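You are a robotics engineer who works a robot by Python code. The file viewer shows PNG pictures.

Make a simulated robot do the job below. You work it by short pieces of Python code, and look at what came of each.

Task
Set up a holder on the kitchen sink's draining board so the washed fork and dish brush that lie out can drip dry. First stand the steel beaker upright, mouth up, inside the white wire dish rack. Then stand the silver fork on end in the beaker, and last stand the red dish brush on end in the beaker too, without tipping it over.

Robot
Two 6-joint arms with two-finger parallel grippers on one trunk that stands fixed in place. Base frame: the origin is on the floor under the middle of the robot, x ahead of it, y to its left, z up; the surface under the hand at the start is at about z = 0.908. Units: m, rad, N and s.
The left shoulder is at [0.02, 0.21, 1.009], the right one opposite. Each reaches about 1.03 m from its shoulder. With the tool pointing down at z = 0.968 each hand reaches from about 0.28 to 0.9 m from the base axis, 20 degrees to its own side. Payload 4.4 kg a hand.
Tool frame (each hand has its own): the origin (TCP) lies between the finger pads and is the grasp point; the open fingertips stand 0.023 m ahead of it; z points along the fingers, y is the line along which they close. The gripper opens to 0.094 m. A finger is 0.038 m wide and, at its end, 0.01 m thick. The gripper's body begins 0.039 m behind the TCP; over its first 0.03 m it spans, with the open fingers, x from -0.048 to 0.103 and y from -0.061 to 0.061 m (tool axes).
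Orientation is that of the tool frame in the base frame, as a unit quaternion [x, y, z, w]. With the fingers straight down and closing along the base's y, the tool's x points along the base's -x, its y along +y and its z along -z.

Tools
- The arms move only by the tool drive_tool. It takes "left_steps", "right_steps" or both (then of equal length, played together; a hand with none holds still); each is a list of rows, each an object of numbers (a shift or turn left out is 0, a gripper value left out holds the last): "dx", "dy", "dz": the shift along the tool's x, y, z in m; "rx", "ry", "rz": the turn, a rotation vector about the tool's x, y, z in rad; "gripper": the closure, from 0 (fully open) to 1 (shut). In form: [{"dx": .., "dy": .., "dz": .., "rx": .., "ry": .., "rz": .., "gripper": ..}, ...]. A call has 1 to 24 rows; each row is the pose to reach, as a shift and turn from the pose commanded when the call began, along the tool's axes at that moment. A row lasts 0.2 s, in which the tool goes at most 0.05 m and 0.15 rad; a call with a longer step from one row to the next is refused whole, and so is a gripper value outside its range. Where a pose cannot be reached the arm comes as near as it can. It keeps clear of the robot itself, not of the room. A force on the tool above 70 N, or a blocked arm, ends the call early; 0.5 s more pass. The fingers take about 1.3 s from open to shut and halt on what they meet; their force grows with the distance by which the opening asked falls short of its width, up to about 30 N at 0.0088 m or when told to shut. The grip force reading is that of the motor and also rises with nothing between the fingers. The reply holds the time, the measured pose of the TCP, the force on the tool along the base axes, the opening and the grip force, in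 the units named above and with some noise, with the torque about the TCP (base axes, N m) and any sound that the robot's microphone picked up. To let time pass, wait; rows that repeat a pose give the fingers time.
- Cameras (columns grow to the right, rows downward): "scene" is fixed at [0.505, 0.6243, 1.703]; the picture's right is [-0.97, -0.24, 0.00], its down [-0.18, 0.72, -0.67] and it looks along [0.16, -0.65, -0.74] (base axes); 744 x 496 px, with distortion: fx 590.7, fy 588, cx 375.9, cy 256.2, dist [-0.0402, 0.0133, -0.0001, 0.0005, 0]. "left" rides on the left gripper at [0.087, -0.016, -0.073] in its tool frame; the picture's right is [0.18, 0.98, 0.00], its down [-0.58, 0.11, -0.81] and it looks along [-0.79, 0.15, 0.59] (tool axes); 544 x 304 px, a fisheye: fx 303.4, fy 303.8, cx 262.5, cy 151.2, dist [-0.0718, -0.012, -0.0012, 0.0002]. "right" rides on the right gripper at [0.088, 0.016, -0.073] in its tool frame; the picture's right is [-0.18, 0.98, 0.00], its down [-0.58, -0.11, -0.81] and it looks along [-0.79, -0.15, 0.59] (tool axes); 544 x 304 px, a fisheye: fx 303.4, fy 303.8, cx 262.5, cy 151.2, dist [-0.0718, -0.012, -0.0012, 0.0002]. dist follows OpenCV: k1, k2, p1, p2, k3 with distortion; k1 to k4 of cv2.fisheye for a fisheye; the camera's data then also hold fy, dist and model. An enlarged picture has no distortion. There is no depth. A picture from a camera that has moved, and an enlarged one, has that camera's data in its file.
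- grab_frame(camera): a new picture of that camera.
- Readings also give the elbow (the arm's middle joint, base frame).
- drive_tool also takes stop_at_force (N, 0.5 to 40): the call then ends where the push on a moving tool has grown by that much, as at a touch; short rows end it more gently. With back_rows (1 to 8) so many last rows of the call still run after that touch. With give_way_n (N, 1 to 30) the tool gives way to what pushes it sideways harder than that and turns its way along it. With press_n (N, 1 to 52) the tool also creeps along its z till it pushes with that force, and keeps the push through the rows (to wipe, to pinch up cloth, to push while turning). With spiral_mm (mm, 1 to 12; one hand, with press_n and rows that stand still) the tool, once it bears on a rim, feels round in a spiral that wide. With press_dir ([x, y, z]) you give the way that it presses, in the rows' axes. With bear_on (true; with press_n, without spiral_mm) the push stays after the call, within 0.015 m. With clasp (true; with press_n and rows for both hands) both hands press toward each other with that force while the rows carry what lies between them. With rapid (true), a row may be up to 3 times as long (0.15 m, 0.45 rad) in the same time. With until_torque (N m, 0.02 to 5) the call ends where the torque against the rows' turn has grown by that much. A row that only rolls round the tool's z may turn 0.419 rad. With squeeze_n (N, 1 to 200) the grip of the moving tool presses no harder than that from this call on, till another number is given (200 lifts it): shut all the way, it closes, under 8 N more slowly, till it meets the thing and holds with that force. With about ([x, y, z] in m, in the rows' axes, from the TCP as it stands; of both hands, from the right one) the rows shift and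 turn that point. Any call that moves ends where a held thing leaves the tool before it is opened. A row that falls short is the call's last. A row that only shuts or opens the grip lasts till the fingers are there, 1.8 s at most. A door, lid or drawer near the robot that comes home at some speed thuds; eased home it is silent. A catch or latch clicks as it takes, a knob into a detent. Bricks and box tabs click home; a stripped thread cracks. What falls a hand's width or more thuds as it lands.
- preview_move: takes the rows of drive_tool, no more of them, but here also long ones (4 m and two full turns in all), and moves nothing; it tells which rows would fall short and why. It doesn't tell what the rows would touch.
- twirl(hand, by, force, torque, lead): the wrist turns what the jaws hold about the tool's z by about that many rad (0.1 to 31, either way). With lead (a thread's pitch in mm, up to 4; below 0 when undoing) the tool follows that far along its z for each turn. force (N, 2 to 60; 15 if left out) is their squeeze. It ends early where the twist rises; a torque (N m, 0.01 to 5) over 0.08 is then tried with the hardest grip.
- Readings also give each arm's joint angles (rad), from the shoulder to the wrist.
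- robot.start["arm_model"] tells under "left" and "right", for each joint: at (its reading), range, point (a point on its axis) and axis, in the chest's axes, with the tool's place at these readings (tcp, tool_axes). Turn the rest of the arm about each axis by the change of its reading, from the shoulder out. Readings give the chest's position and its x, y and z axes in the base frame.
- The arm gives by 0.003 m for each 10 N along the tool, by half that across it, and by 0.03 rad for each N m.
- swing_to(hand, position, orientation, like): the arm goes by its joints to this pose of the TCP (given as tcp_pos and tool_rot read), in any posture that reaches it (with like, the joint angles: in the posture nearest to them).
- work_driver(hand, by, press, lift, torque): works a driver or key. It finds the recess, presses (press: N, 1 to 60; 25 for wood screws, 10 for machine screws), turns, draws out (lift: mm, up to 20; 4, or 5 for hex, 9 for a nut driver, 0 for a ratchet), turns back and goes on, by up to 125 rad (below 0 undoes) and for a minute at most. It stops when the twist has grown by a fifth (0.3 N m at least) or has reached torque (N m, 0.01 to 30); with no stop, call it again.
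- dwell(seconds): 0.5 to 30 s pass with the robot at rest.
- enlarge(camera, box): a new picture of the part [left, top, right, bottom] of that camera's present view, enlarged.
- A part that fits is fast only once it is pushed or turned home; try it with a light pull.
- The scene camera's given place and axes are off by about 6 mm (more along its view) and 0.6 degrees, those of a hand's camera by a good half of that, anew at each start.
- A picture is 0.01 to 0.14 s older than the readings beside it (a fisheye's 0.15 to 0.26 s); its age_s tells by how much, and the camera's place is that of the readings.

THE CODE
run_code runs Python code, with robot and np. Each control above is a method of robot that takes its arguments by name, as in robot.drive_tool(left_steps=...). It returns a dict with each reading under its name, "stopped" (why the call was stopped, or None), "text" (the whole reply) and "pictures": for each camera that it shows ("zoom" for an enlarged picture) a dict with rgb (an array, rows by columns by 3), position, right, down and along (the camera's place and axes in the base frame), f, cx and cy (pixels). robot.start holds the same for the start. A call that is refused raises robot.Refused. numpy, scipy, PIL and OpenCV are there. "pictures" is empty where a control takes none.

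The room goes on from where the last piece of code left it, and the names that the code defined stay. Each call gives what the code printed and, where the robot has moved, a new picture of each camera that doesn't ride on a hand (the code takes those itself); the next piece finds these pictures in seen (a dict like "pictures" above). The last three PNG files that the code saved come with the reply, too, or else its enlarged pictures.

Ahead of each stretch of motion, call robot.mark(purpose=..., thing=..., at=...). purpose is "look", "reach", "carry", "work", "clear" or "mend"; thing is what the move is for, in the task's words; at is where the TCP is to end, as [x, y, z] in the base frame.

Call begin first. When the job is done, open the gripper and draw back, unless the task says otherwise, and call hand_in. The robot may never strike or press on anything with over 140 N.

Request:
begin()

```text
The code runs in /workdir/runs/start0.
time_s: 0.0
left_tcp_pos: [0.5361, 0.2156, 1.2275]
left_tool_rot: [0.0, 1.0, 0.0, 0.001]
left_ft_force: [-0.8, 0.1, 0.3]
left_ft_torque: [-0.01, -0.02, -0.03]
left_width: 0.0939
left_grasp_force: 0.0
left_joint angles: [-0.374, 0.258, 0.0, 1.665, -0.333, 1.361, 0.466]
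left_elbow: [0.1667, 0.3065, 1.4443]
right_tcp_pos: [0.6276, -0.2694, 1.2325]
right_tool_rot: [0.0, 1.0, 0.0, 0.0]
right_ft_force: [-0.6, 0.5, -0.2]
right_ft_torque: [-0.04, -0.03, -0.02]
right_width: 0.094
right_grasp_force: 0.1
right_joint angles: [-0.243, 0.433, 0.0, 1.339, -0.342, 1.464, 0.295]
right_elbow: [0.245, -0.2965, 1.4114]
chest position: [-0.0004, 0.0001, 1.0092]
chest axes: [[1.0, 0.0, 0.0], [0.0, 1.0, 0.0], [0.0, 0.0, 1.0]]
at 0 s; pictures: scene
```

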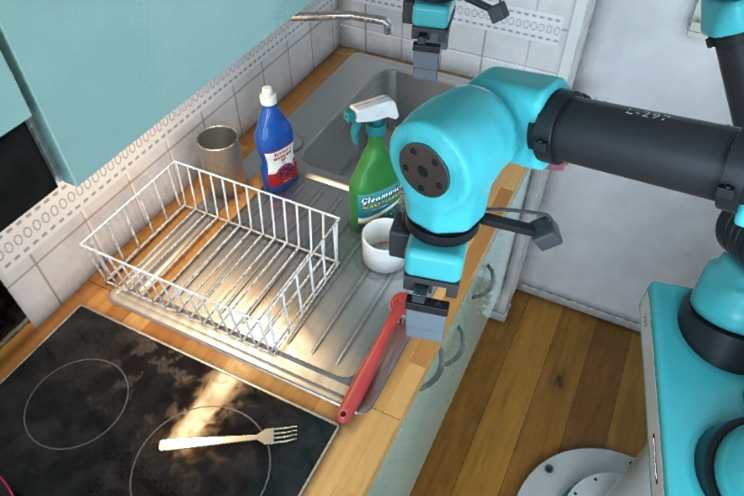

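```python
import numpy as np, cv2
from PIL import Image
print(robot.start.keys())
for k,v in robot.start.items():
    if k not in('pictures','text'): print(k, v)
print({k:v for k,v in robot.start['pictures']['scene'].items() if k!='rgb'})
L=robot.grab_frame(camera='left'); R=robot.grab_frame(camera='right')
for n,r in (('left',L),('right',R)):
    p=r['pictures'][n]
    print({k:v for k,v in p.items() if k!='rgb'})
    Image.fromarray(p['rgb']).resize((1088,608),Image.LANCZOS).save(n+'0.png')
Image.fromarray(robot.start['pictures']['scene']['rgb']).resize((1488,992),Image.LANCZOS).save('s0.png')
```

```text
dict_keys(['stopped', 'text', 'time_s', 'left_tcp_pos', 'left_tool_rot', 'left_ft_force', 'left_ft_torque', 'left_width', 'left_grasp_force', 'left_joint angles', 'left_elbow', 'right_tcp_pos', 'right_tool_rot', 'right_ft_force', 'right_ft_torque', 'right_width', 'right_grasp_force', 'right_joint angles', 'right_elbow', 'chest position', 'chest axes', 'pictures', 'arm_model'])
stopped None
time_s 0.0
left_tcp_pos [0.5361, 0.2156, 1.2275]
left_tool_rot [0.0, 1.0, 0.0, 0.001]
left_ft_force [-0.8, 0.1, 0.3]
left_ft_torque [-0.01, -0.02, -0.03]
left_width 0.0939
left_grasp_force 0.0
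left_joint angles [-0.374, 0.258, 0.0, 1.665, -0.333, 1.361, 0.466]
left_elbow [0.1667, 0.3065, 1.4443]
right_tcp_pos [0.6276, -0.2694, 1.2325]
right_tool_rot [0.0, 1.0, 0.0, 0.0]
right_ft_force [-0.6, 0.5, -0.2]
right_ft_torque [-0.04, -0.03, -0.02]
right_width 0.094
right_grasp_force 0.1
right_joint angles [-0.243, 0.433, 0.0, 1.339, -0.342, 1.464, 0.295]
right_elbow [0.245, -0.2965, 1.4114]
chest position [-0.0004, 0.0001, 1.0092]
chest axes [[1.0, 0.0, 0.0], [0.0, 1.0, 0.0], [0.0, 0.0, 1.0]]
arm_model {'left': {'at': [-0.37367, 0.25796, 0.0, 1.66504, -0.33249, 1.36153, 0.46618], 'range': [[-2.25147, 2.25147], [-1.46608, 2.05949], [0.0, 0.0], [0.03491, 2.56563], [-2.86234, 2.86234], [-2.00713, 2.00713], [-3.00197, 3.00197]], 'point': [[0.02, 0.1484, -0.1677], [0.02, 0.2096, 0.0], [0.0533, 0.2439, 0.1319], [0.168, 0.3066, 0.4348], [0.2847, 0.2627, 0.4482], [0.5366, 0.2149, 0.3962], [0.5367, 0.2149, 0.3262]], 'axis': [[0.0, 0.3429, 0.9394], [0.3651, 0.8745, -0.3192], [0.0, 0.0, 0.0], [0.3651, 0.8745, -0.3192], [-0.8738, 0.4402, 0.2065], [0.4499, 0.8931, 0.0002], [-0.0012, 0.0004, 1.0]], 'slides': [False, False, False, False, False, False, False], 'tcp': [0.5368, 0.2149, 0.2192], 'tool_axes': [[-1.0, 0.0005, -0.0012], [0.0005, 1.0, -0.0004], [0.0012, -0.0004, -1.0]]}, 'right': {'at': [-0.24225, 0.43302, 0.0, 1.33832, -0.34139, 1.46416, 0.29514], 'range': [[-2.25147, 2.25147], [-1.46608, 2.05949], [0.0, 0.0], [0.03491, 2.56563], [-2.86234, 2.86234], [-2.00713, 2.00713], [-3.00197, 3.00197]], 'point': [[0.02, -0.1484, -0.1677], [0.02, -0.2096, 0.0], [0.0772, -0.24, 0.1245], [0.2467, -0.2966, 0.4017], [0.3673, -0.2743, 0.4275], [0.6275, -0.269, 0.4007], [0.6275, -0.269, 0.3307]], 'axis': [[0.0, 0.3429, -0.9394], [-0.2399, 0.9119, 0.3329], [0.0, 0.0, 0.0], [-0.2399, 0.9119,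 0.3329], [0.9513, 0.2892, -0.1065], [-0.2908, 0.9568, -0.0001], [0.0, -0.0001, -1.0]], 'slides': [False, False, False, False, False, False, False], 'tcp': [0.6275, -0.2691, 0.2237], 'tool_axes': [[-1.0, 0.0, 0.0], [0.0, 1.0, -0.0001], [0.0, -0.0001, -1.0]]}}
{'position': array([0.505 , 0.6243, 1.703 ]), 'right': array([-0.9709, -0.2394,  0.    ]), 'down': array([-0.1778,  0.721 , -0.6697]), 'along': array([ 0.1604, -0.6502, -0.7426]), 'f': 590.7, 'cx': 375.9, 'cy': 256.2, 'fy': 588.0, 'dist': array([-0.0402,  0.0133, -0.0001,  0.0005,  0.    ]), 'model': 'radial', 'age_s': 0.094}
{'position': array([0.4487, 0.1983, 1.3003]), 'right': array([-1.844e-01,  9.828e-01, -3.000e-04]), 'down': array([0.5816, 0.1093, 0.8062]), 'along': array([ 0.7923,  0.1485, -0.5918]), 'f': 303.4, 'cx': 262.5, 'cy': 151.2, 'fy': 303.8, 'dist': array([-0.0718, -0.012 , -0.0012,  0.0002]), 'model': 'fisheye', 'age_s': 0.177}
{'position': array([ 0.539 , -0.253 ,  1.3027]), 'right': array([1.860e-01, 9.826e-01, 6.000e-04]), 'down': array([ 0.581 , -0.1104,  0.8064]), 'along': array([ 0.7924, -0.1496, -0.5914]), 'f': 303.4, 'cx': 262.5, 'cy': 151.2, 'fy': 303.8, 'dist': array([-0.0718, -0.012 , -0.0012,  0.0002]), 'model': 'fisheye', 'age_s': 0.204}
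at 0 s; pictures: left0.png, right0.png, s0.png
```

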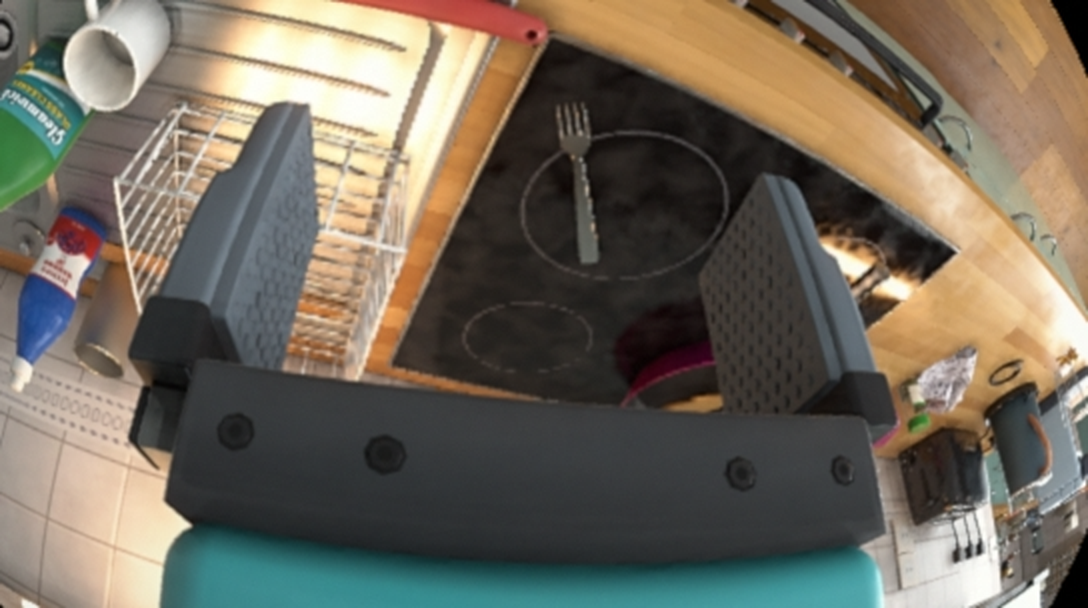

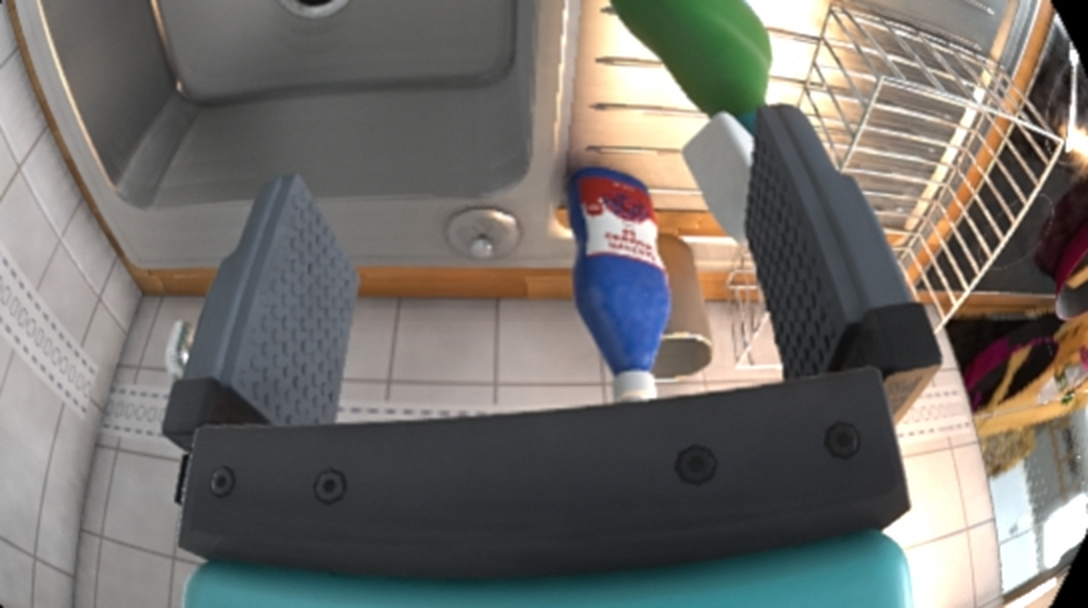

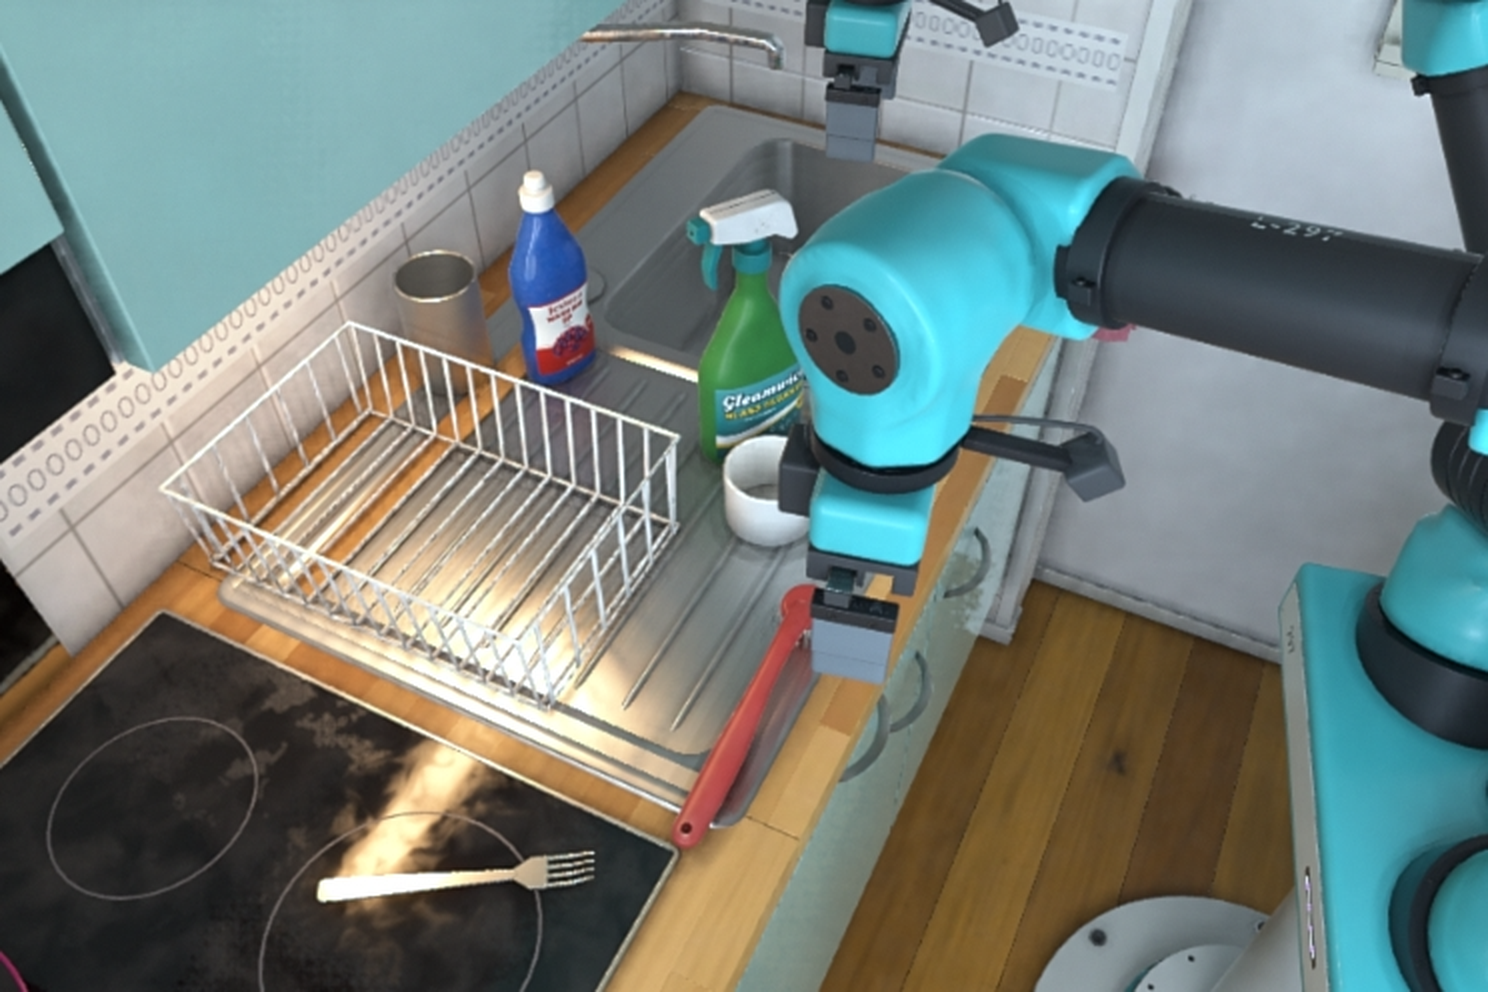

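```python
from scipy.spatial.transform import Rotation as Rot
from scipy.optimize import least_squares
def ray(p,u,v):
    fy=p.get('fy',p['f'])
    K=np.array([[p['f'],0,p['cx']],[0,fy,p['cy']],[0,0,1]])
    pt=np.array([[[u,v]]],float)
    m=p.get('model'); d=p.get('dist')
    if d is None or m is None: x,y=(u-p['cx'])/p['f'],(v-p['cy'])/fy
    elif m=='fisheye':
        xd,yd=(u-p['cx'])/p['f'],(v-p['cy'])/fy
        td=np.hypot(xd,yd); t=td
        for _ in range(50):
            f=t*(1+d[0]*t**2+d[1]*t**4+d[2]*t**6+d[3]*t**8)-td
            fp=1+3*d[0]*t**2+5*d[1]*t**4+7*d[2]*t**6+9*d[3]*t**8
            t-=f/fp
        s=np.sin(t)/max(td,1e-9)
        r=xd*s*np.array(p['right'])+yd*s*np.array(p['down'])+np.cos(t)*np.array(p['along'])
        return np.array(p['position']), r/np.linalg.norm(r)
    else: x,y=cv2.undistortPoints(pt,K,np.array(d))[0,0]
    r=x*np.array(p['right'])+y*np.array(p['down'])+np.array(p['along'])
    return np.array(p['position']), r/np.linalg.norm(r)
def proj(p,X):
    X=np.atleast_2d(np.array(X,float))-np.array(p['position'])
    c=np.stack([X@np.array(p['right']),X@np.array(p['down']),X@np.array(p['along'])],1)
    fy=p.get('fy',p['f']); m=p.get('model'); d=p.get('dist')
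    if d is None or m is None:
        x,y=c[:,0]/c[:,2],c[:,1]/c[:,2]
    elif m=='fisheye':
        r=np.hypot(c[:,0],c[:,1]); t=np.arctan2(r,c[:,2])
        td=t*(1+d[0]*t**2+d[1]*t**4+d[2]*t**6+d[3]*t**8)
        x,y=c[:,0]/np.maximum(r,1e-9)*td,c[:,1]/np.maximum(r,1e-9)*td
    else:
        x,y=c[:,0]/c[:,2],c[:,1]/c[:,2]; r2=x*x+y*y
        k=1+d[0]*r2+d[1]*r2**2+d[4]*r2**3
        x,y=x*k+2*d[2]*x*y+d[3]*(r2+2*x*x), y*k+d[2]*(r2+2*y*y)+2*d[3]*x*y
    return np.stack([x*p['f']+p['cx'],y*fy+p['cy']],1)
def onz(p,u,v,z):
    o,r=ray(p,u,v); return o+r*(z-o[2])/r[2]
def tri(*obs):
    A=np.zeros((3,3));b=np.zeros(3);rs=[]
    for p,u,v in obs:
        o,r=ray(p,u,v);M=np.eye(3)-np.outer(r,r);A+=M;b+=M@o;rs.append((o,M))
    X=np.linalg.solve(A,b)
    return X.round(4),[round(float(np.linalg.norm(M@(X-o))),4) for o,M in rs]
S0=robot.start['pictures']['scene'];L0=L['pictures']['left'];R0=R['pictures']['right']
np.set_printoptions(precision=4,suppress=True)
def zoom(cam,box,name=None):
    z=robot.enlarge(camera=cam,box=box)['pictures']['zoom']
    if name: Image.fromarray(z['rgb']).save(name)
    return z
Zb=zoom('scene',[170,75,320,225],'zb.png')
Zbr=zoom('scene',[300,270,470,440],'zbr.png')
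Zf=zoom('scene',[145,380,315,490],'zf.png')
for z in(Zb,Zbr,Zf): print(z['rgb'].shape,{k:v for k,v in z.items() if k!='rgb'})
```

```text
(500, 744, 3) {'position': array([0.505 , 0.6243, 1.703 ]), 'right': array([-0.9709, -0.2394,  0.    ]), 'down': array([-0.1778,  0.721 , -0.6697]), 'along': array([ 0.1604, -0.6502, -0.7426]), 'f': 1942.3, 'cx': 805.5, 'cy': 603.4, 'age_s': 0.094}
(500, 744, 3) {'position': array([0.505 , 0.6243, 1.703 ]), 'right': array([-0.9709, -0.2394,  0.    ]), 'down': array([-0.1778,  0.721 , -0.6697]), 'along': array([ 0.1604, -0.6502, -0.7426]), 'f': 1721.6, 'cx': 345.4, 'cy': -40.4, 'age_s': 0.094}
(500, 744, 3) {'position': array([0.505 , 0.6243, 1.703 ]), 'right': array([-0.9709, -0.2394,  0.    ]), 'down': array([-0.1778,  0.721 , -0.6697]), 'along': array([ 0.1604, -0.6502, -0.7426]), 'f': 2545.4, 'cx': 1007.2, 'cy': -530.7, 'age_s': 0.094}
at 0 s; pictures: zb.png, zbr.png, zf.png
```

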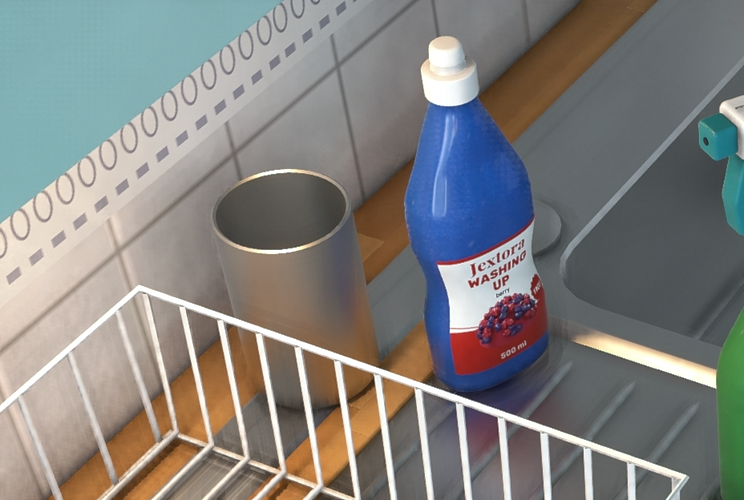

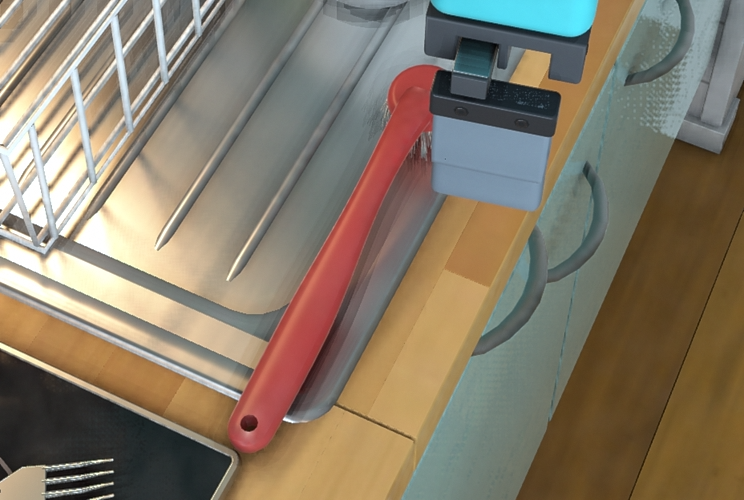

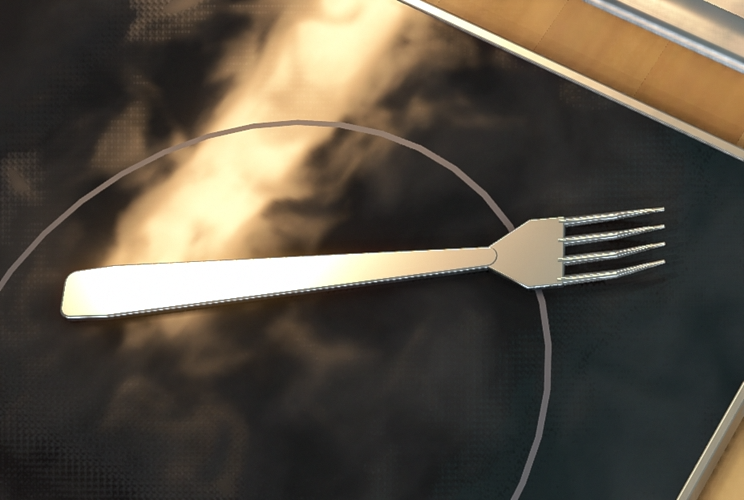

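```python
ZLb=zoom('left',[0,90,110,210],'zlb.png')
ZRb=zoom('right',[290,100,400,200],'zrb.png')
ZLf=zoom('left',[220,0,370,150],'zlf.png')
for z in(ZLb,ZRb,ZLf): print(z['rgb'].shape,{k:v for k,v in z.items() if k!='rgb'})
```

```text
(544, 544, 3) {'position': array([0.4487, 0.1983, 1.3003]), 'right': array([-0.1844,  0.9828, -0.0003]), 'down': array([0.5816, 0.1093, 0.8062]), 'along': array([ 0.7923,  0.1485, -0.5918]), 'f': 649.4, 'cx': 909.5, 'cy': 276.3, 'age_s': 0.177}
(544, 544, 3) {'position': array([ 0.539 , -0.253 ,  1.3027]), 'right': array([0.186 , 0.9826, 0.0006]), 'down': array([ 0.581 , -0.1104,  0.8064]), 'along': array([ 0.7924, -0.1496, -0.5914]), 'f': 1320.0, 'cx': -120.2, 'cy': 277.6, 'age_s': 0.204}
(544, 544, 3) {'position': array([0.4487, 0.1983, 1.3003]), 'right': array([-0.1844,  0.9828, -0.0003]), 'down': array([0.5816, 0.1093, 0.8062]), 'along': array([ 0.7923,  0.1485, -0.5918]), 'f': 922.4, 'cx': 149.7, 'cy': 547.6, 'age_s': 0.177}
at 0 s; pictures: zlb.png, zrb.png, zlf.png
```

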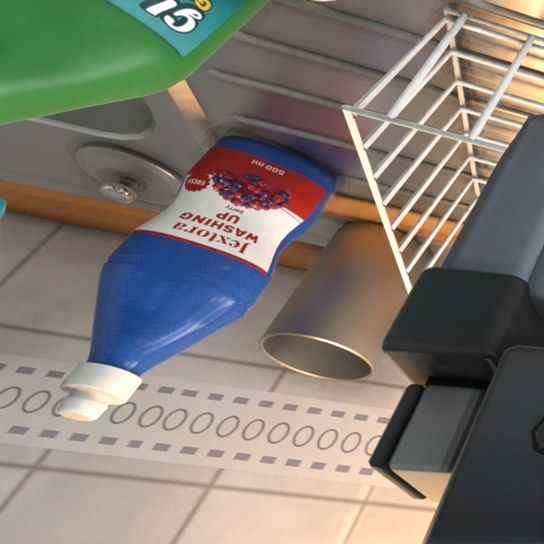

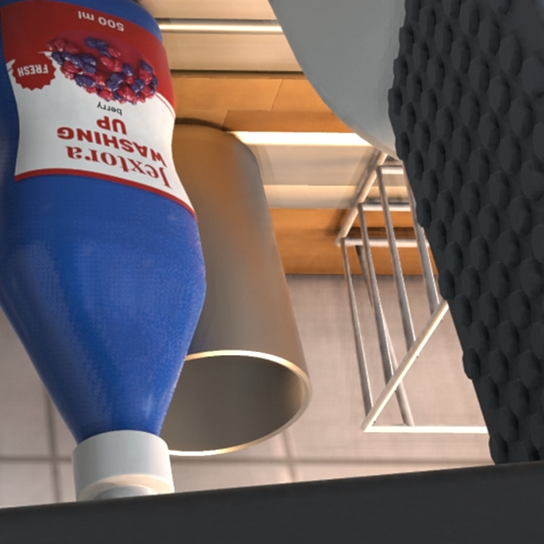

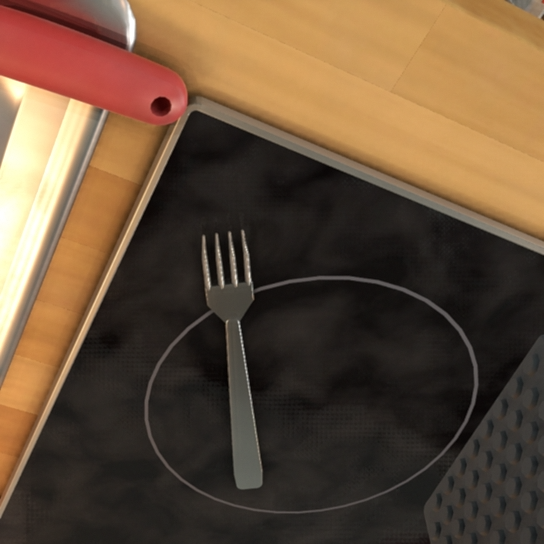

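```python
print('hole',tri((Zbr,248,423),(ZLf,160,105)))
print('hobcorner',tri((Zbr,237,455),(ZLf,193,100)))
print('tine1',tri((Zf,663,209),(ZLf,203,235)))
print('tine4',tri((Zf,663,262),(ZLf,243,230)))
print('neck',tri((Zf,496,256),(ZLf,232,319)))
print('hend',tri((Zf,63,295),(ZLf,249,488)))
print('beaker',tri((Zb,282,210),(ZLb,317,356)),tri((Zb,282,210),(ZRb,215,402)),tri((ZLb,317,356),(ZRb,215,402)))
print('rack far right top',tri((Zb,139,288),(ZRb,365,429)))
print('rack near right top',tri((Zb,688,477),(ZLb,344,107)),tri((Zb,688,477),(R0,880/2,78/2)),tri((ZLb,344,107),(R0,880/2,78/2)))
print('rack near left top',tri((S0,520/2,646/2),(L0,409/2,157/2)),tri((S0,520/2,646/2),(R0,1063/2,141/2)))
print('cap',tri((Zb,446,43),(ZLb,80,412)))
Zr1=zoom('scene',[65,140,215,320],'zr1.png')
Zr2=zoom('scene',[200,190,360,370],'zr2.png')
Zr3=zoom('scene',[325,80,435,290],'zr3.png')
```

```text
hole (array([0.651 , 0.242 , 0.9088]), [0.0022, 0.0022])
hobcorner (array([0.6522, 0.2564, 0.8996]), [0.0009, 0.0009])
tine1 (array([0.7111, 0.2759, 0.9076]), [0.0028, 0.0028])
tine4 (array([0.7046, 0.2941, 0.9083]), [0.0025, 0.0025])
neck (array([0.7599, 0.3037, 0.906 ]), [0.0032, 0.0032])
hend (array([0.8916, 0.3503, 0.9082]), [0.0038, 0.0038])
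beaker (array([ 1.02  , -0.2038,  1.0237]), [0.006, 0.006]) (array([ 1.0239, -0.2032,  1.02  ]), [0.0031, 0.0031]) (array([ 1.0151, -0.2053,  1.0292]), [0.0007, 0.0007])
rack far right top (array([ 1.0843, -0.1343,  1.0054]), [0.0038, 0.0038])
rack near right top (array([ 0.7359, -0.0617,  1.0086]), [0.0057, 0.0057]) (array([ 0.738, -0.059,  1.005]), [0.0026, 0.0026]) (array([ 0.7349, -0.0645,  1.0139]), [0.0, 0.0])
rack near left top (array([0.8   , 0.1495, 0.9239]), [0.0234, 0.0234]) (array([0.7871, 0.1812, 1.0071]), [0.0007, 0.0007])
cap (array([ 0.9173, -0.2393,  1.1252]), [0.0046, 0.0046])
at 0 s; pictures: zr1.png, zr2.png, zr3.png
```

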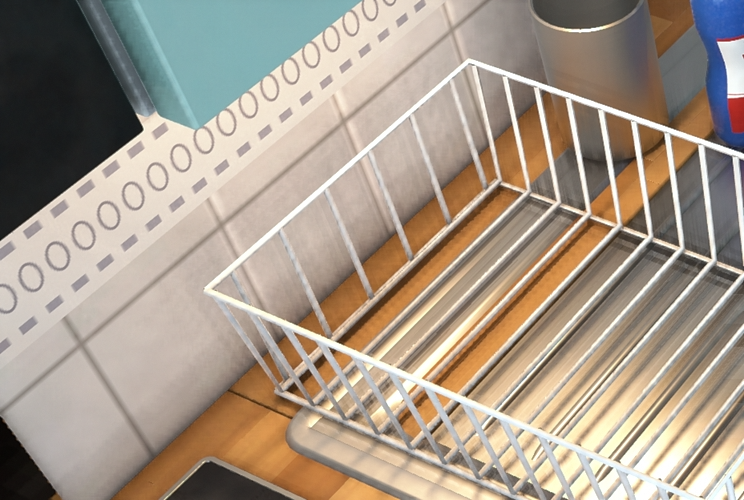

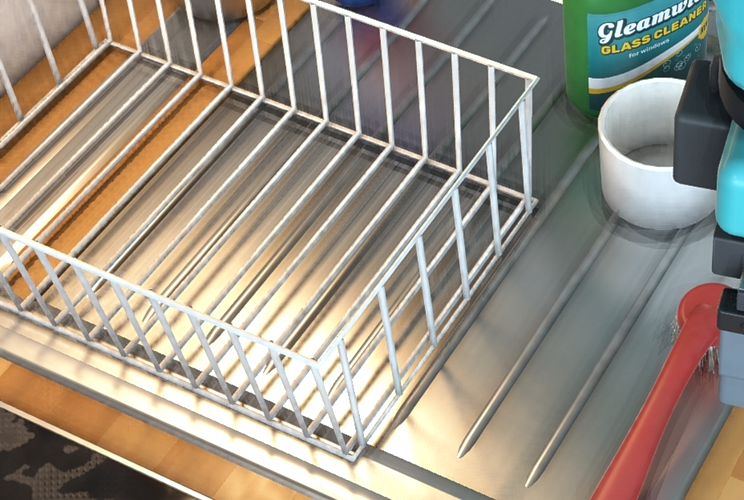

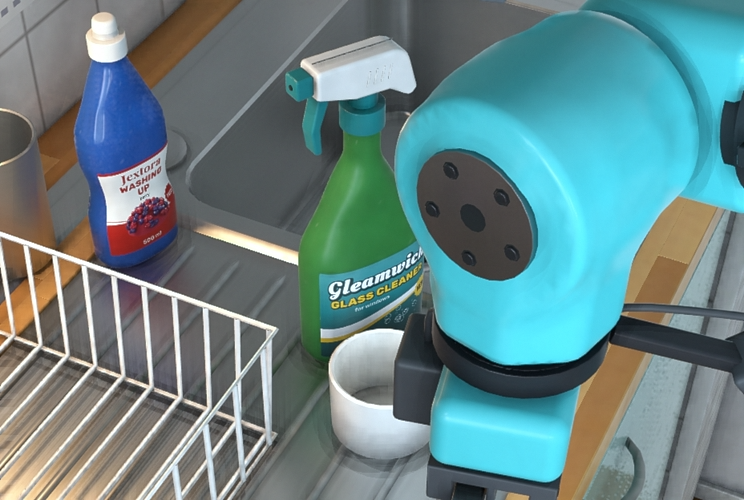

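```python
AM=robot.start['arm_model']; CH=np.array(robot.start['chest position'])
def fk(side,q,allp=False):
    m=AM[side]; T=np.eye(4); pts=[]; Ts=[]
    for i in range(7):
        a=np.array(m['axis'][i]); p=np.array(m['point'][i])
        pts.append((T@np.r_[p,1])[:3]+CH)
        if np.linalg.norm(a)>0:
            Rm=Rot.from_rotvec(a/np.linalg.norm(a)*(q[i]-m['at'][i])).as_matrix()
            Ti=np.eye(4);Ti[:3,:3]=Rm;Ti[:3,3]=p-Rm@p
            T=T@Ti
        Ts.append(T.copy())
    tcp=(T@np.r_[m['tcp'],1])[:3]+CH
    Rt=T[:3,:3]@np.array(m['tool_axes']).T
    return (tcp,Rt,np.array(pts),Ts) if allp else (tcp,Rt)
for s in('left','right'):
    t,Rm,pts,_=fk(s,AM[s]['at'],True); print(s,t,Rm,pts)
    print('upper',np.linalg.norm(pts[3]-pts[1]),'fore',np.linalg.norm(pts[5]-pts[3]),'hand',np.linalg.norm(t-pts[5]))
for e in np.linspace(0.035,1.2,12):
    q=list(AM['right']['at']);q[3]=e
    t,Rm,pts,_=fk('right',q,True);print(round(e,2),np.linalg.norm(pts[5]-pts[1]))
def topmap(p,z,x0=0.45,x1=1.25,y0=-0.5,y1=0.5,res=0.001):
    xs=np.arange(x1,x0,-res);ys=np.arange(y1,y0,-res)
    Y,X=np.meshgrid(ys,xs)
    uv=proj(p,np.stack([X.ravel(),Y.ravel(),np.full(X.size,z)],1)).astype(np.float32)
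    im=cv2.remap(p['rgb'],uv[:,0].reshape(X.shape),uv[:,1].reshape(X.shape),cv2.INTER_CUBIC)
    for x in np.arange(np.ceil(x0*10)/10,x1,0.1):
        r=int((x1-x)/res);cv2.line(im,(0,r),(im.shape[1],r),(255,255,0),1);cv2.putText(im,'%.1f'%x,(2,r-2),0,0.45,(255,0,0),1)
    for y in np.arange(np.ceil(y0*10)/10,y1,0.1):
        c=int((y1-y)/res);cv2.line(im,(c,0),(c,im.shape[0]),(255,255,0),1);cv2.putText(im,'%.1f'%y,(c+2,12),0,0.45,(255,0,0),1)
    return im
Image.fromarray(topmap(S0,0.903)).save('m_s.png')
Image.fromarray(topmap(R0,0.903)).save('m_r.png')
Image.fromarray(topmap(L0,0.903)).save('m_l.png')
```

```text
left [0.5364 0.215  1.2284] [[-1.      0.0005  0.0012]
 [ 0.0005  1.     -0.0004]
 [-0.0012 -0.0004 -1.    ]] [[0.0196 0.1485 0.8415]
 [0.0196 0.2097 1.0092]
 [0.0529 0.244  1.1411]
 [0.1676 0.3067 1.444 ]
 [0.2843 0.2628 1.4574]
 [0.5362 0.215  1.4054]
 [0.5363 0.215  1.3354]]
upper 0.46942948352228586 fore 0.3817915792680609 hand 0.17700011299431426
right [ 0.6271 -0.269   1.2329] [[-1.      0.      0.    ]
 [ 0.      1.     -0.0001]
 [ 0.     -0.0001 -1.    ]] [[ 0.0196 -0.1483  0.8415]
 [ 0.0196 -0.2095  1.0092]
 [ 0.0768 -0.2399  1.1337]
 [ 0.2463 -0.2965  1.4109]
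 [ 0.3669 -0.2742  1.4367]
 [ 0.6271 -0.2689  1.4099]
 [ 0.6271 -0.2689  1.3399]]
upper 0.46938766494231604 fore 0.38180020953372984 hand 0.17700002824858538
0.04 0.8426728048080171
0.14 0.8464718175382621
0.25 0.8479414687830248
0.35 0.847077410849484
0.46 0.8438821997023845
0.56 0.8383652918528589
0.67 0.8305430331161414
0.78 0.8204386402033114
0.88 0.8080821769146154
0.99 0.7935105276769531
1.09 0.7767673724240561
1.2 0.7579031685090811
at 0 s; pictures: m_s.png, m_r.png, m_l.png
```

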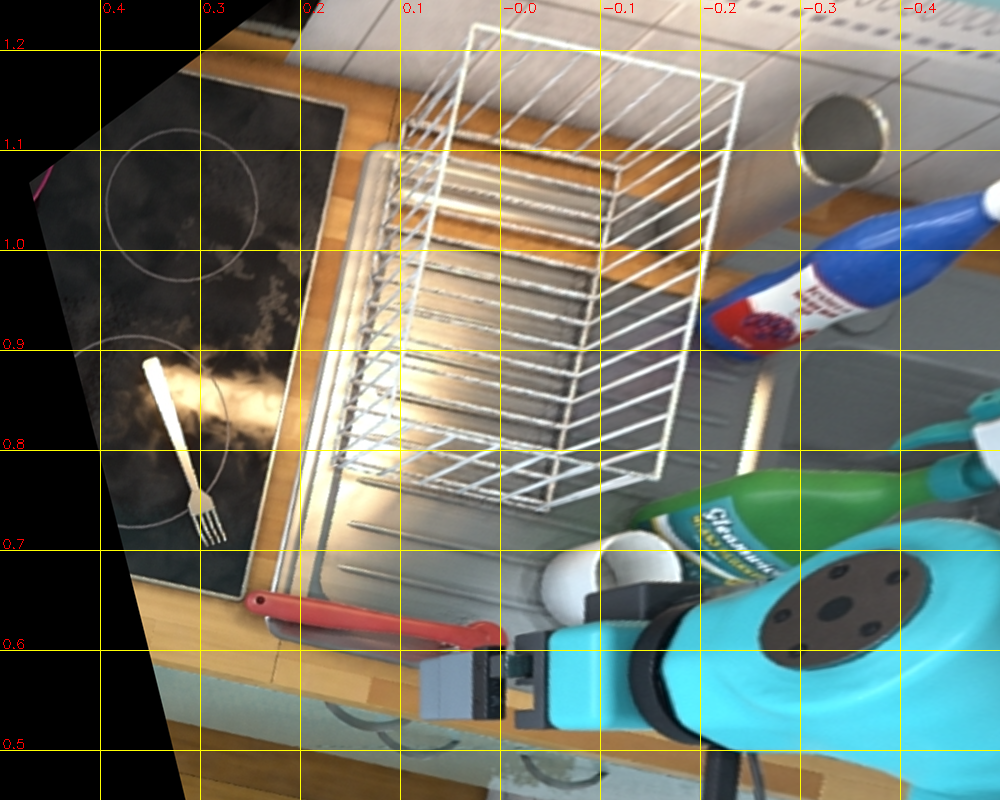

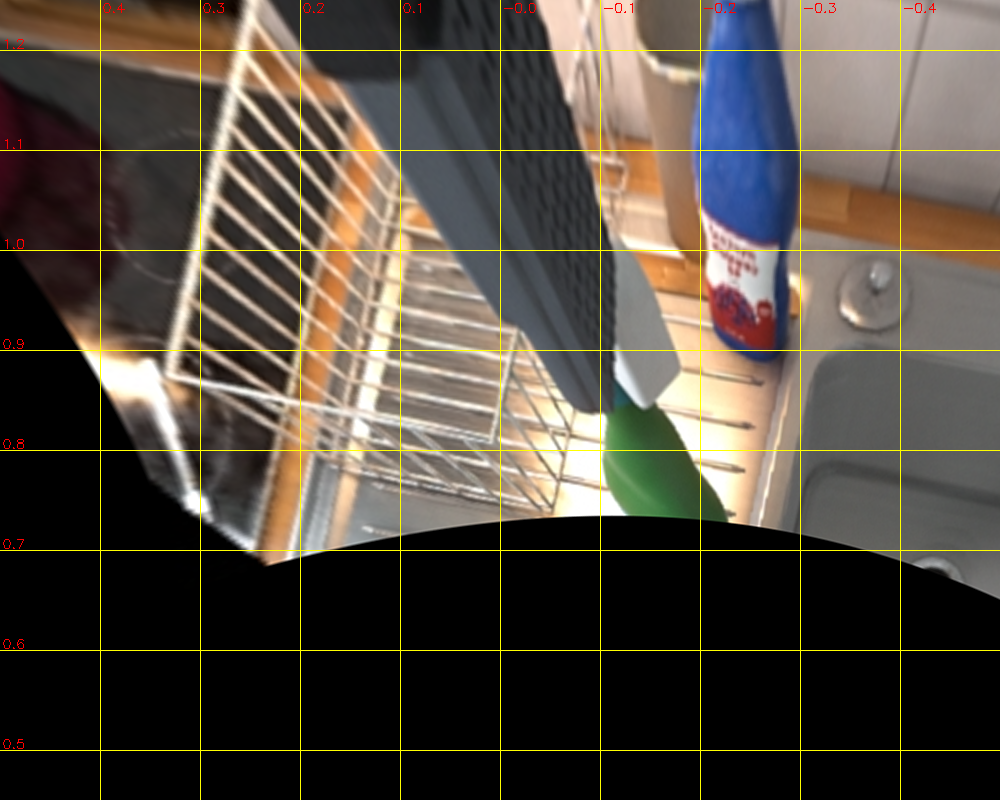

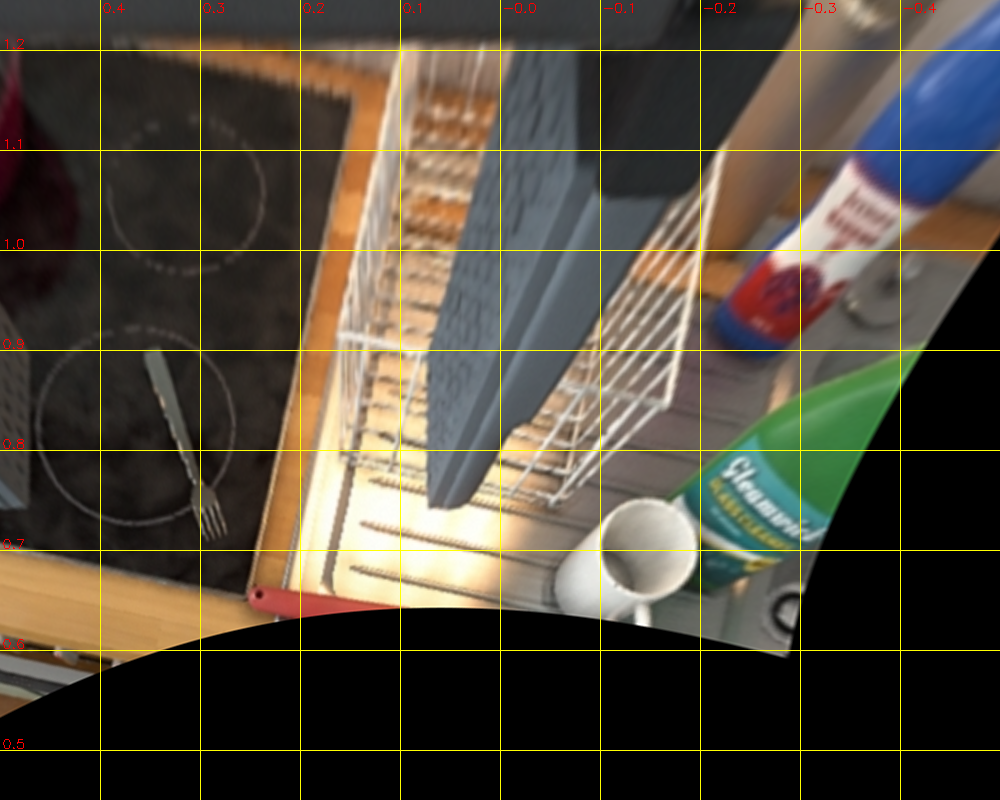

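```python
ZRg=zoom('right',[290,0,440,130],'zrg.png')
ZLg=zoom('left',[0,0,130,130],'zlg.png')
ZRbl=zoom('right',[265,70,385,210],'zrbl.png')
for z in(ZRg,ZLg,ZRbl): print(z['rgb'].shape,{k:v for k,v in z.items() if k in('f','cx','cy')})
```

```text
(544, 544, 3) {'f': 765.7, 'cx': -69.8, 'cy': 559.5}
(544, 544, 3) {'f': 263.0, 'cx': 563.8, 'cy': 563.8}
(544, 544, 3) {'f': 1071.5, 'cx': 27.3, 'cy': 317.5}
at 0 s; pictures: zrg.png, zlg.png, zrbl.png
```

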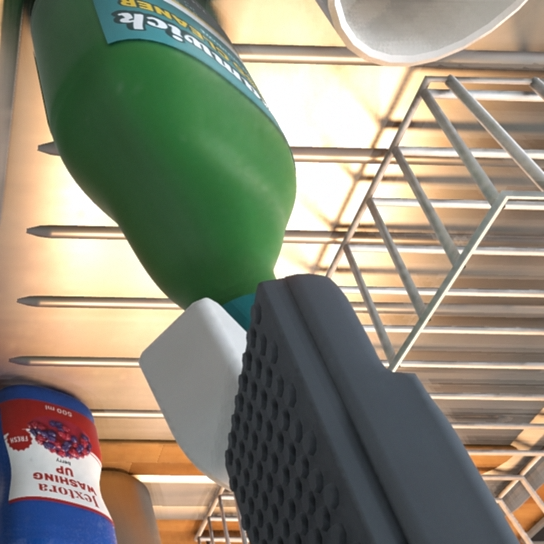

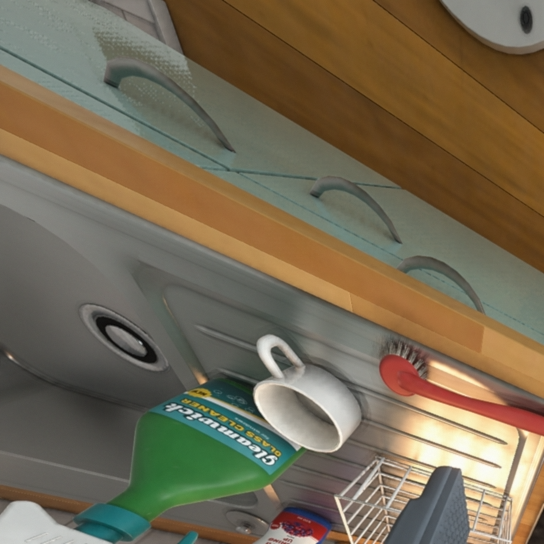

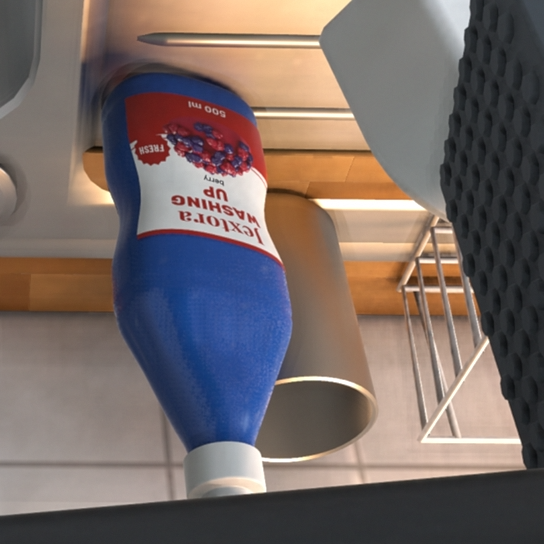

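```python
ZLg2=zoom('left',[0,20,60,110],'zlg2.png')
Zsf=zoom('scene',[395,0,475,90],'zsf.png')
ZLr=zoom('left',[70,0,230,110],'zlr.png')
for z in(ZLg2,Zsf,ZLr): print(z['rgb'].shape,{k:v for k,v in z.items() if k in('f','cx','cy')})
```

```text
(544, 544, 3) {'f': 668.3, 'cx': 1105.5, 'cy': 604.7}
(500, 744, 3) {'f': 3215.6, 'cx': 48.0, 'cy': 1412.1}
(544, 544, 3) {'f': 679.2, 'cx': 617.6, 'cy': 560.6}
at 0 s; pictures: zlg2.png, zsf.png, zlr.png
```

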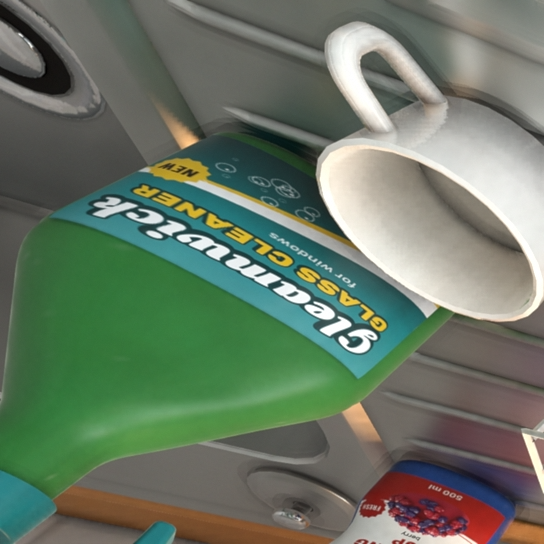

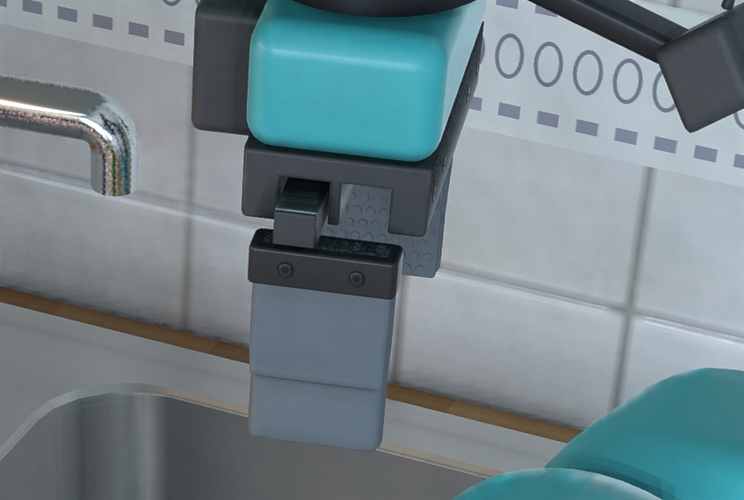

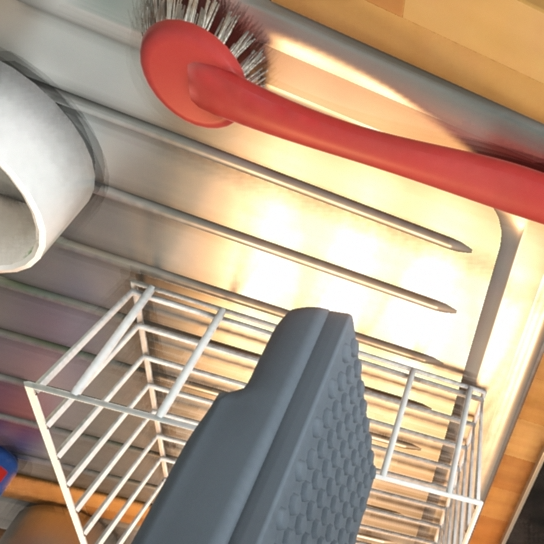

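```python
# observations: name -> list of (camkey, pic, u, v)
OBS={
'hole':[('s',Zbr,248,423),('l',ZLf,160,105)],
'tine1':[('s',Zf,664,209),('l',ZLf,203,235)],
'tine4':[('s',Zf,664,262),('l',ZLf,243,230)],
'neck':[('s',Zf,496,256),('l',ZLf,232,319)],
'hend':[('s',Zf,63,295),('l',ZLf,249,488)],
'rackFRt':[('s',Zb,139,288),('r',ZRb,365,429)],
'rackNRt':[('s',Zr2,538,79),('l',ZLr,27,385),('r',ZRg,503,196)],
'rackNLt':[('s',Zr2,316,364),('l',ZLr,481,503),('r',R0,1063/2,141/2)],
'rackNRb':[('s',Zr2,535,204),('l',ZLr,135,284),('r',ZRg,427,79)],
'rackNLb':[('s',Zr2,353,459),('l',ZLr,484,391)],
'lab1':[('s',Zb,438,264),('l',ZLb,268,274),('r',ZRbl,283,267)],
'lab2':[('s',Zb,533,221),('l',ZLb,135,231),('r',ZRbl,139,237)],
'rib1':[('s',Zbr,228,280),('l',ZLr,471,251)],
'rib2':[('s',Zbr,157,249),('l',ZLr,455,311)],
'glabL':[('s',Zr3,319,276),('l',ZLg2,359,378)],
'glabR':[('r',ZRg,108,43),('l',ZLg2,52,217)],
'plug':[('l',ZLb,118,190),('r',R0,482/2,247/2)],
}
KNOWN=[('s',Zbr,487,202,np.array([0.5361,0.2156+0.047+0.010,1.2275-0.023])),('s',Zsf,314,444,np.array([0.6276,-0.2694+0.057,1.2325-0.023]))]
def adj(p,d):
    q=dict(p);Rm=Rot.from_rotvec(d[3:6]).as_matrix()
    q['position']=np.array(p['position'])+d[:3]
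    for k in('right','down','along'): q[k]=Rm@np.array(p[k])
    return q
names=list(OBS); X0=np.array([tri(*[(p,u,v) for _,p,u,v in OBS[n]])[0] for n in names])
ci={'s':0,'l':1,'r':2}
def res(x):
    D=x[:18].reshape(3,6);X=x[18:].reshape(-1,3);r=[]
    for n,P in zip(names,X):
        for c,p,u,v in OBS[n]:
            o,d=ray(adj(p,D[ci[c]]),u,v); w=P-o; w/=np.linalg.norm(w); r+=list((w-d)/0.0012)
    for c,p,u,v,P in KNOWN:
        o,d=ray(adj(p,D[ci[c]]),u,v); w=P-o; n_=np.linalg.norm(w); r+=list((w/n_-d)*n_/0.0015)
    r+=list(D[0]/np.array([.005]*3+[.008]*3))+list(D[1]/np.array([.0025]*3+[.005]*3))+list(D[2]/np.array([.0025]*3+[.005]*3))
    return np.array(r)
sol=least_squares(res,np.r_[np.zeros(18),X0.ravel()],loss='soft_l1')
D=sol.x[:18].reshape(3,6);print(D,sol.cost)
for n,P in zip(names,sol.x[18:].reshape(-1,3)): print(n,P,tri(*[(adj(p,D[ci[c]]),u,v) for c,p,u,v in OBS[n]])[1])
print(res(sol.x)[-24:-18])
```

```text
[[-0.0017 -0.0021  0.0021 -0.012   0.002   0.0008]
 [ 0.0003 -0.0021  0.0006 -0.0014  0.0033  0.0005]
 [-0.0005  0.0004  0.      0.0021 -0.0038 -0.0027]] 12.07903162282362
hole [0.6441 0.2369 0.9247] [0.0003, 0.0003]
tine1 [0.7036 0.2696 0.9213] [0.0002, 0.0002]
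tine4 [0.6973 0.2874 0.9216] [0.0, 0.0]
neck [0.7525 0.2969 0.9177] [0.0003, 0.0003]
hend [0.8837 0.3428 0.917 ] [0.0004, 0.0004]
rackFRt [ 1.0765 -0.1383  1.0165] [0.0001, 0.0001]
rackNRt [ 0.7331 -0.0645  1.0168] [0.0004, 0.0002, 0.0005]
rackNLt [0.7835 0.1709 1.0164] [0.0008, 0.0005, 0.0004]
rackNRb [ 0.736  -0.0539  0.9135] [0.0004, 0.0005, 0.0002]
rackNLb [0.781  0.1607 0.9134] [0.0003, 0.0003]
lab1 [ 0.9262 -0.21    1.0055] [0.0015, 0.0016, 0.0021]
lab2 [ 0.8889 -0.2706  1.007 ] [0.0023, 0.0013, 0.0013]
rib1 [0.6815 0.149  0.9051] [0.0002, 0.0002]
rib2 [0.7249 0.1393 0.9049] [0.0001, 0.0001]
glabL [ 0.7224 -0.1416  1.0044] [0.0002, 0.0002]
glabR [ 0.6561 -0.2121  1.0057] [0.0, 0.0]
plug [ 0.9496 -0.3713  0.9279] [0.0004, 0.0004]
[ 0.0146 -0.3824  0.2677 -0.1383 -0.0317  0.0187]
at 0 s; pictures: none, as the robot has not moved
```

```python
DS,DL,DR=D
s_=lambda p:adj(p,DS); l_=lambda p:adj(p,DL); r_=lambda p:adj(p,DR)
def fitcircle(obs,c0,r0):
    def f(x):
        return np.array([np.linalg.norm(onz(p,u,v,x[2])[:2]-x[:2])-x[3] for p,u,v in obs])
    s=least_squares(f,np.r_[c0,r0]);return s.x,np.abs(s.fun).max()
ob=[(s_(Zb),u,v) for u,v in[(212,215),(352,208),(285,169),(278,253),(232,183),(335,183),(230,243),(330,239)]]
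ob+=[(l_(ZLb),u,v) for u,v in[(261,343),(373,368),(290,333),(340,341),(290,369),(340,379)]]
ob+=[(r_(ZRb),u,v) for u,v in[(311,392),(230,351),(280,359),(195,455),(260,441),(297,418)]]
print('beaker rim',fitcircle(ob,[1.01,-0.2,1.03],0.04))
print('beaker base front', onz(s_(Zb),310,409,0.908), onz(l_(ZLb),365,222,0.908), onz(r_(ZRb),195,123,0.908))
print('blue cap collar',tri((s_(Zb),450,82),(l_(ZLb),100,385),(r_(ZRbl),224,470)))
print('blue top',tri((s_(Zb),446,43),(l_(ZLb),80,412)))
print('green collar',tri((s_(Zr3),362,115),(l_(ZLg),113,525)))
print('green head back',tri((s_(Zr3),415,88),(r_(ZRg),207,298)), tri((s_(Zr3),388,38),(r_(ZRg),140,360)))
print('trigger tip',tri((s_(Zr3),316,152),(l_(ZLg2),165,523)))
for nm,z in(('mugrim',0.995),):
    print(nm,fitcircle([(l_(ZLg2),u,v) for u,v in[(318,175),(345,142),(440,158),(544,270),(510,320),(380,273)]]+[(s_(Zr3),u,v) for u,v in[(330,365),(380,329),(345,393),(385,405)]],[0.66,-0.09,0.99],0.04))
# wall/counter line
for u,v in[(350,298),(560,299),(150,296)]: print('wall',onz(r_(R0),u/2,v/2,0.908))
print('wall',onz(s_(Zr1),112,498,0.908),onz(s_(Zr1),230,385,0.908))
print('counter front',onz(s_(Zbr),415,440,0.908),onz(s_(Zbr),527,210,0.908))
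Zc=zoom('scene',[0,0,330,220],'zc.png')
ZRw=zoom('right',[0,150,120,304],'zrw.png')
ZLw=zoom('left',[0,180,110,304],'zlw.png')
```

```text
beaker rim (array([ 1.0202, -0.2098,  1.0285,  0.0413]), np.float64(0.007051041251588369))
beaker base front [ 1.0102 -0.1755  0.908 ] [ 0.982 -0.211  0.908] [ 0.9847 -0.1963  0.908 ]
blue cap collar (array([ 0.9181, -0.2472,  1.1075]), [0.0008, 0.0012, 0.0017])
blue top (array([ 0.9209, -0.251 ,  1.1275]), [0.0021, 0.0021])
green collar (array([ 0.6992, -0.1827,  1.1262]), [0.0011, 0.0011])
green head back (array([ 0.6665, -0.206 ,  1.1374]), [0.0005, 0.0005]) (array([ 0.6836, -0.2261,  1.1532]), [0.0115, 0.0115])
trigger tip (array([ 0.7278, -0.1595,  1.1042]), [0.0003, 0.0003])
mugrim (array([ 0.6548, -0.0847,  0.9779,  0.0415]), np.float64(0.003949128504707619))
wall [ 1.0245 -0.546   0.908 ]
wall [ 1.0723 -0.3146  0.908 ]
wall [ 0.9632 -0.8283  0.908 ]
wall [1.1788 0.1838 0.908 ] [1.1602 0.086  0.908 ]
counter front [0.5637 0.217  0.908 ] [0.5329 0.0667 0.908 ]
at 0 s; pictures: zc.png, zrw.png, zlw.png
```

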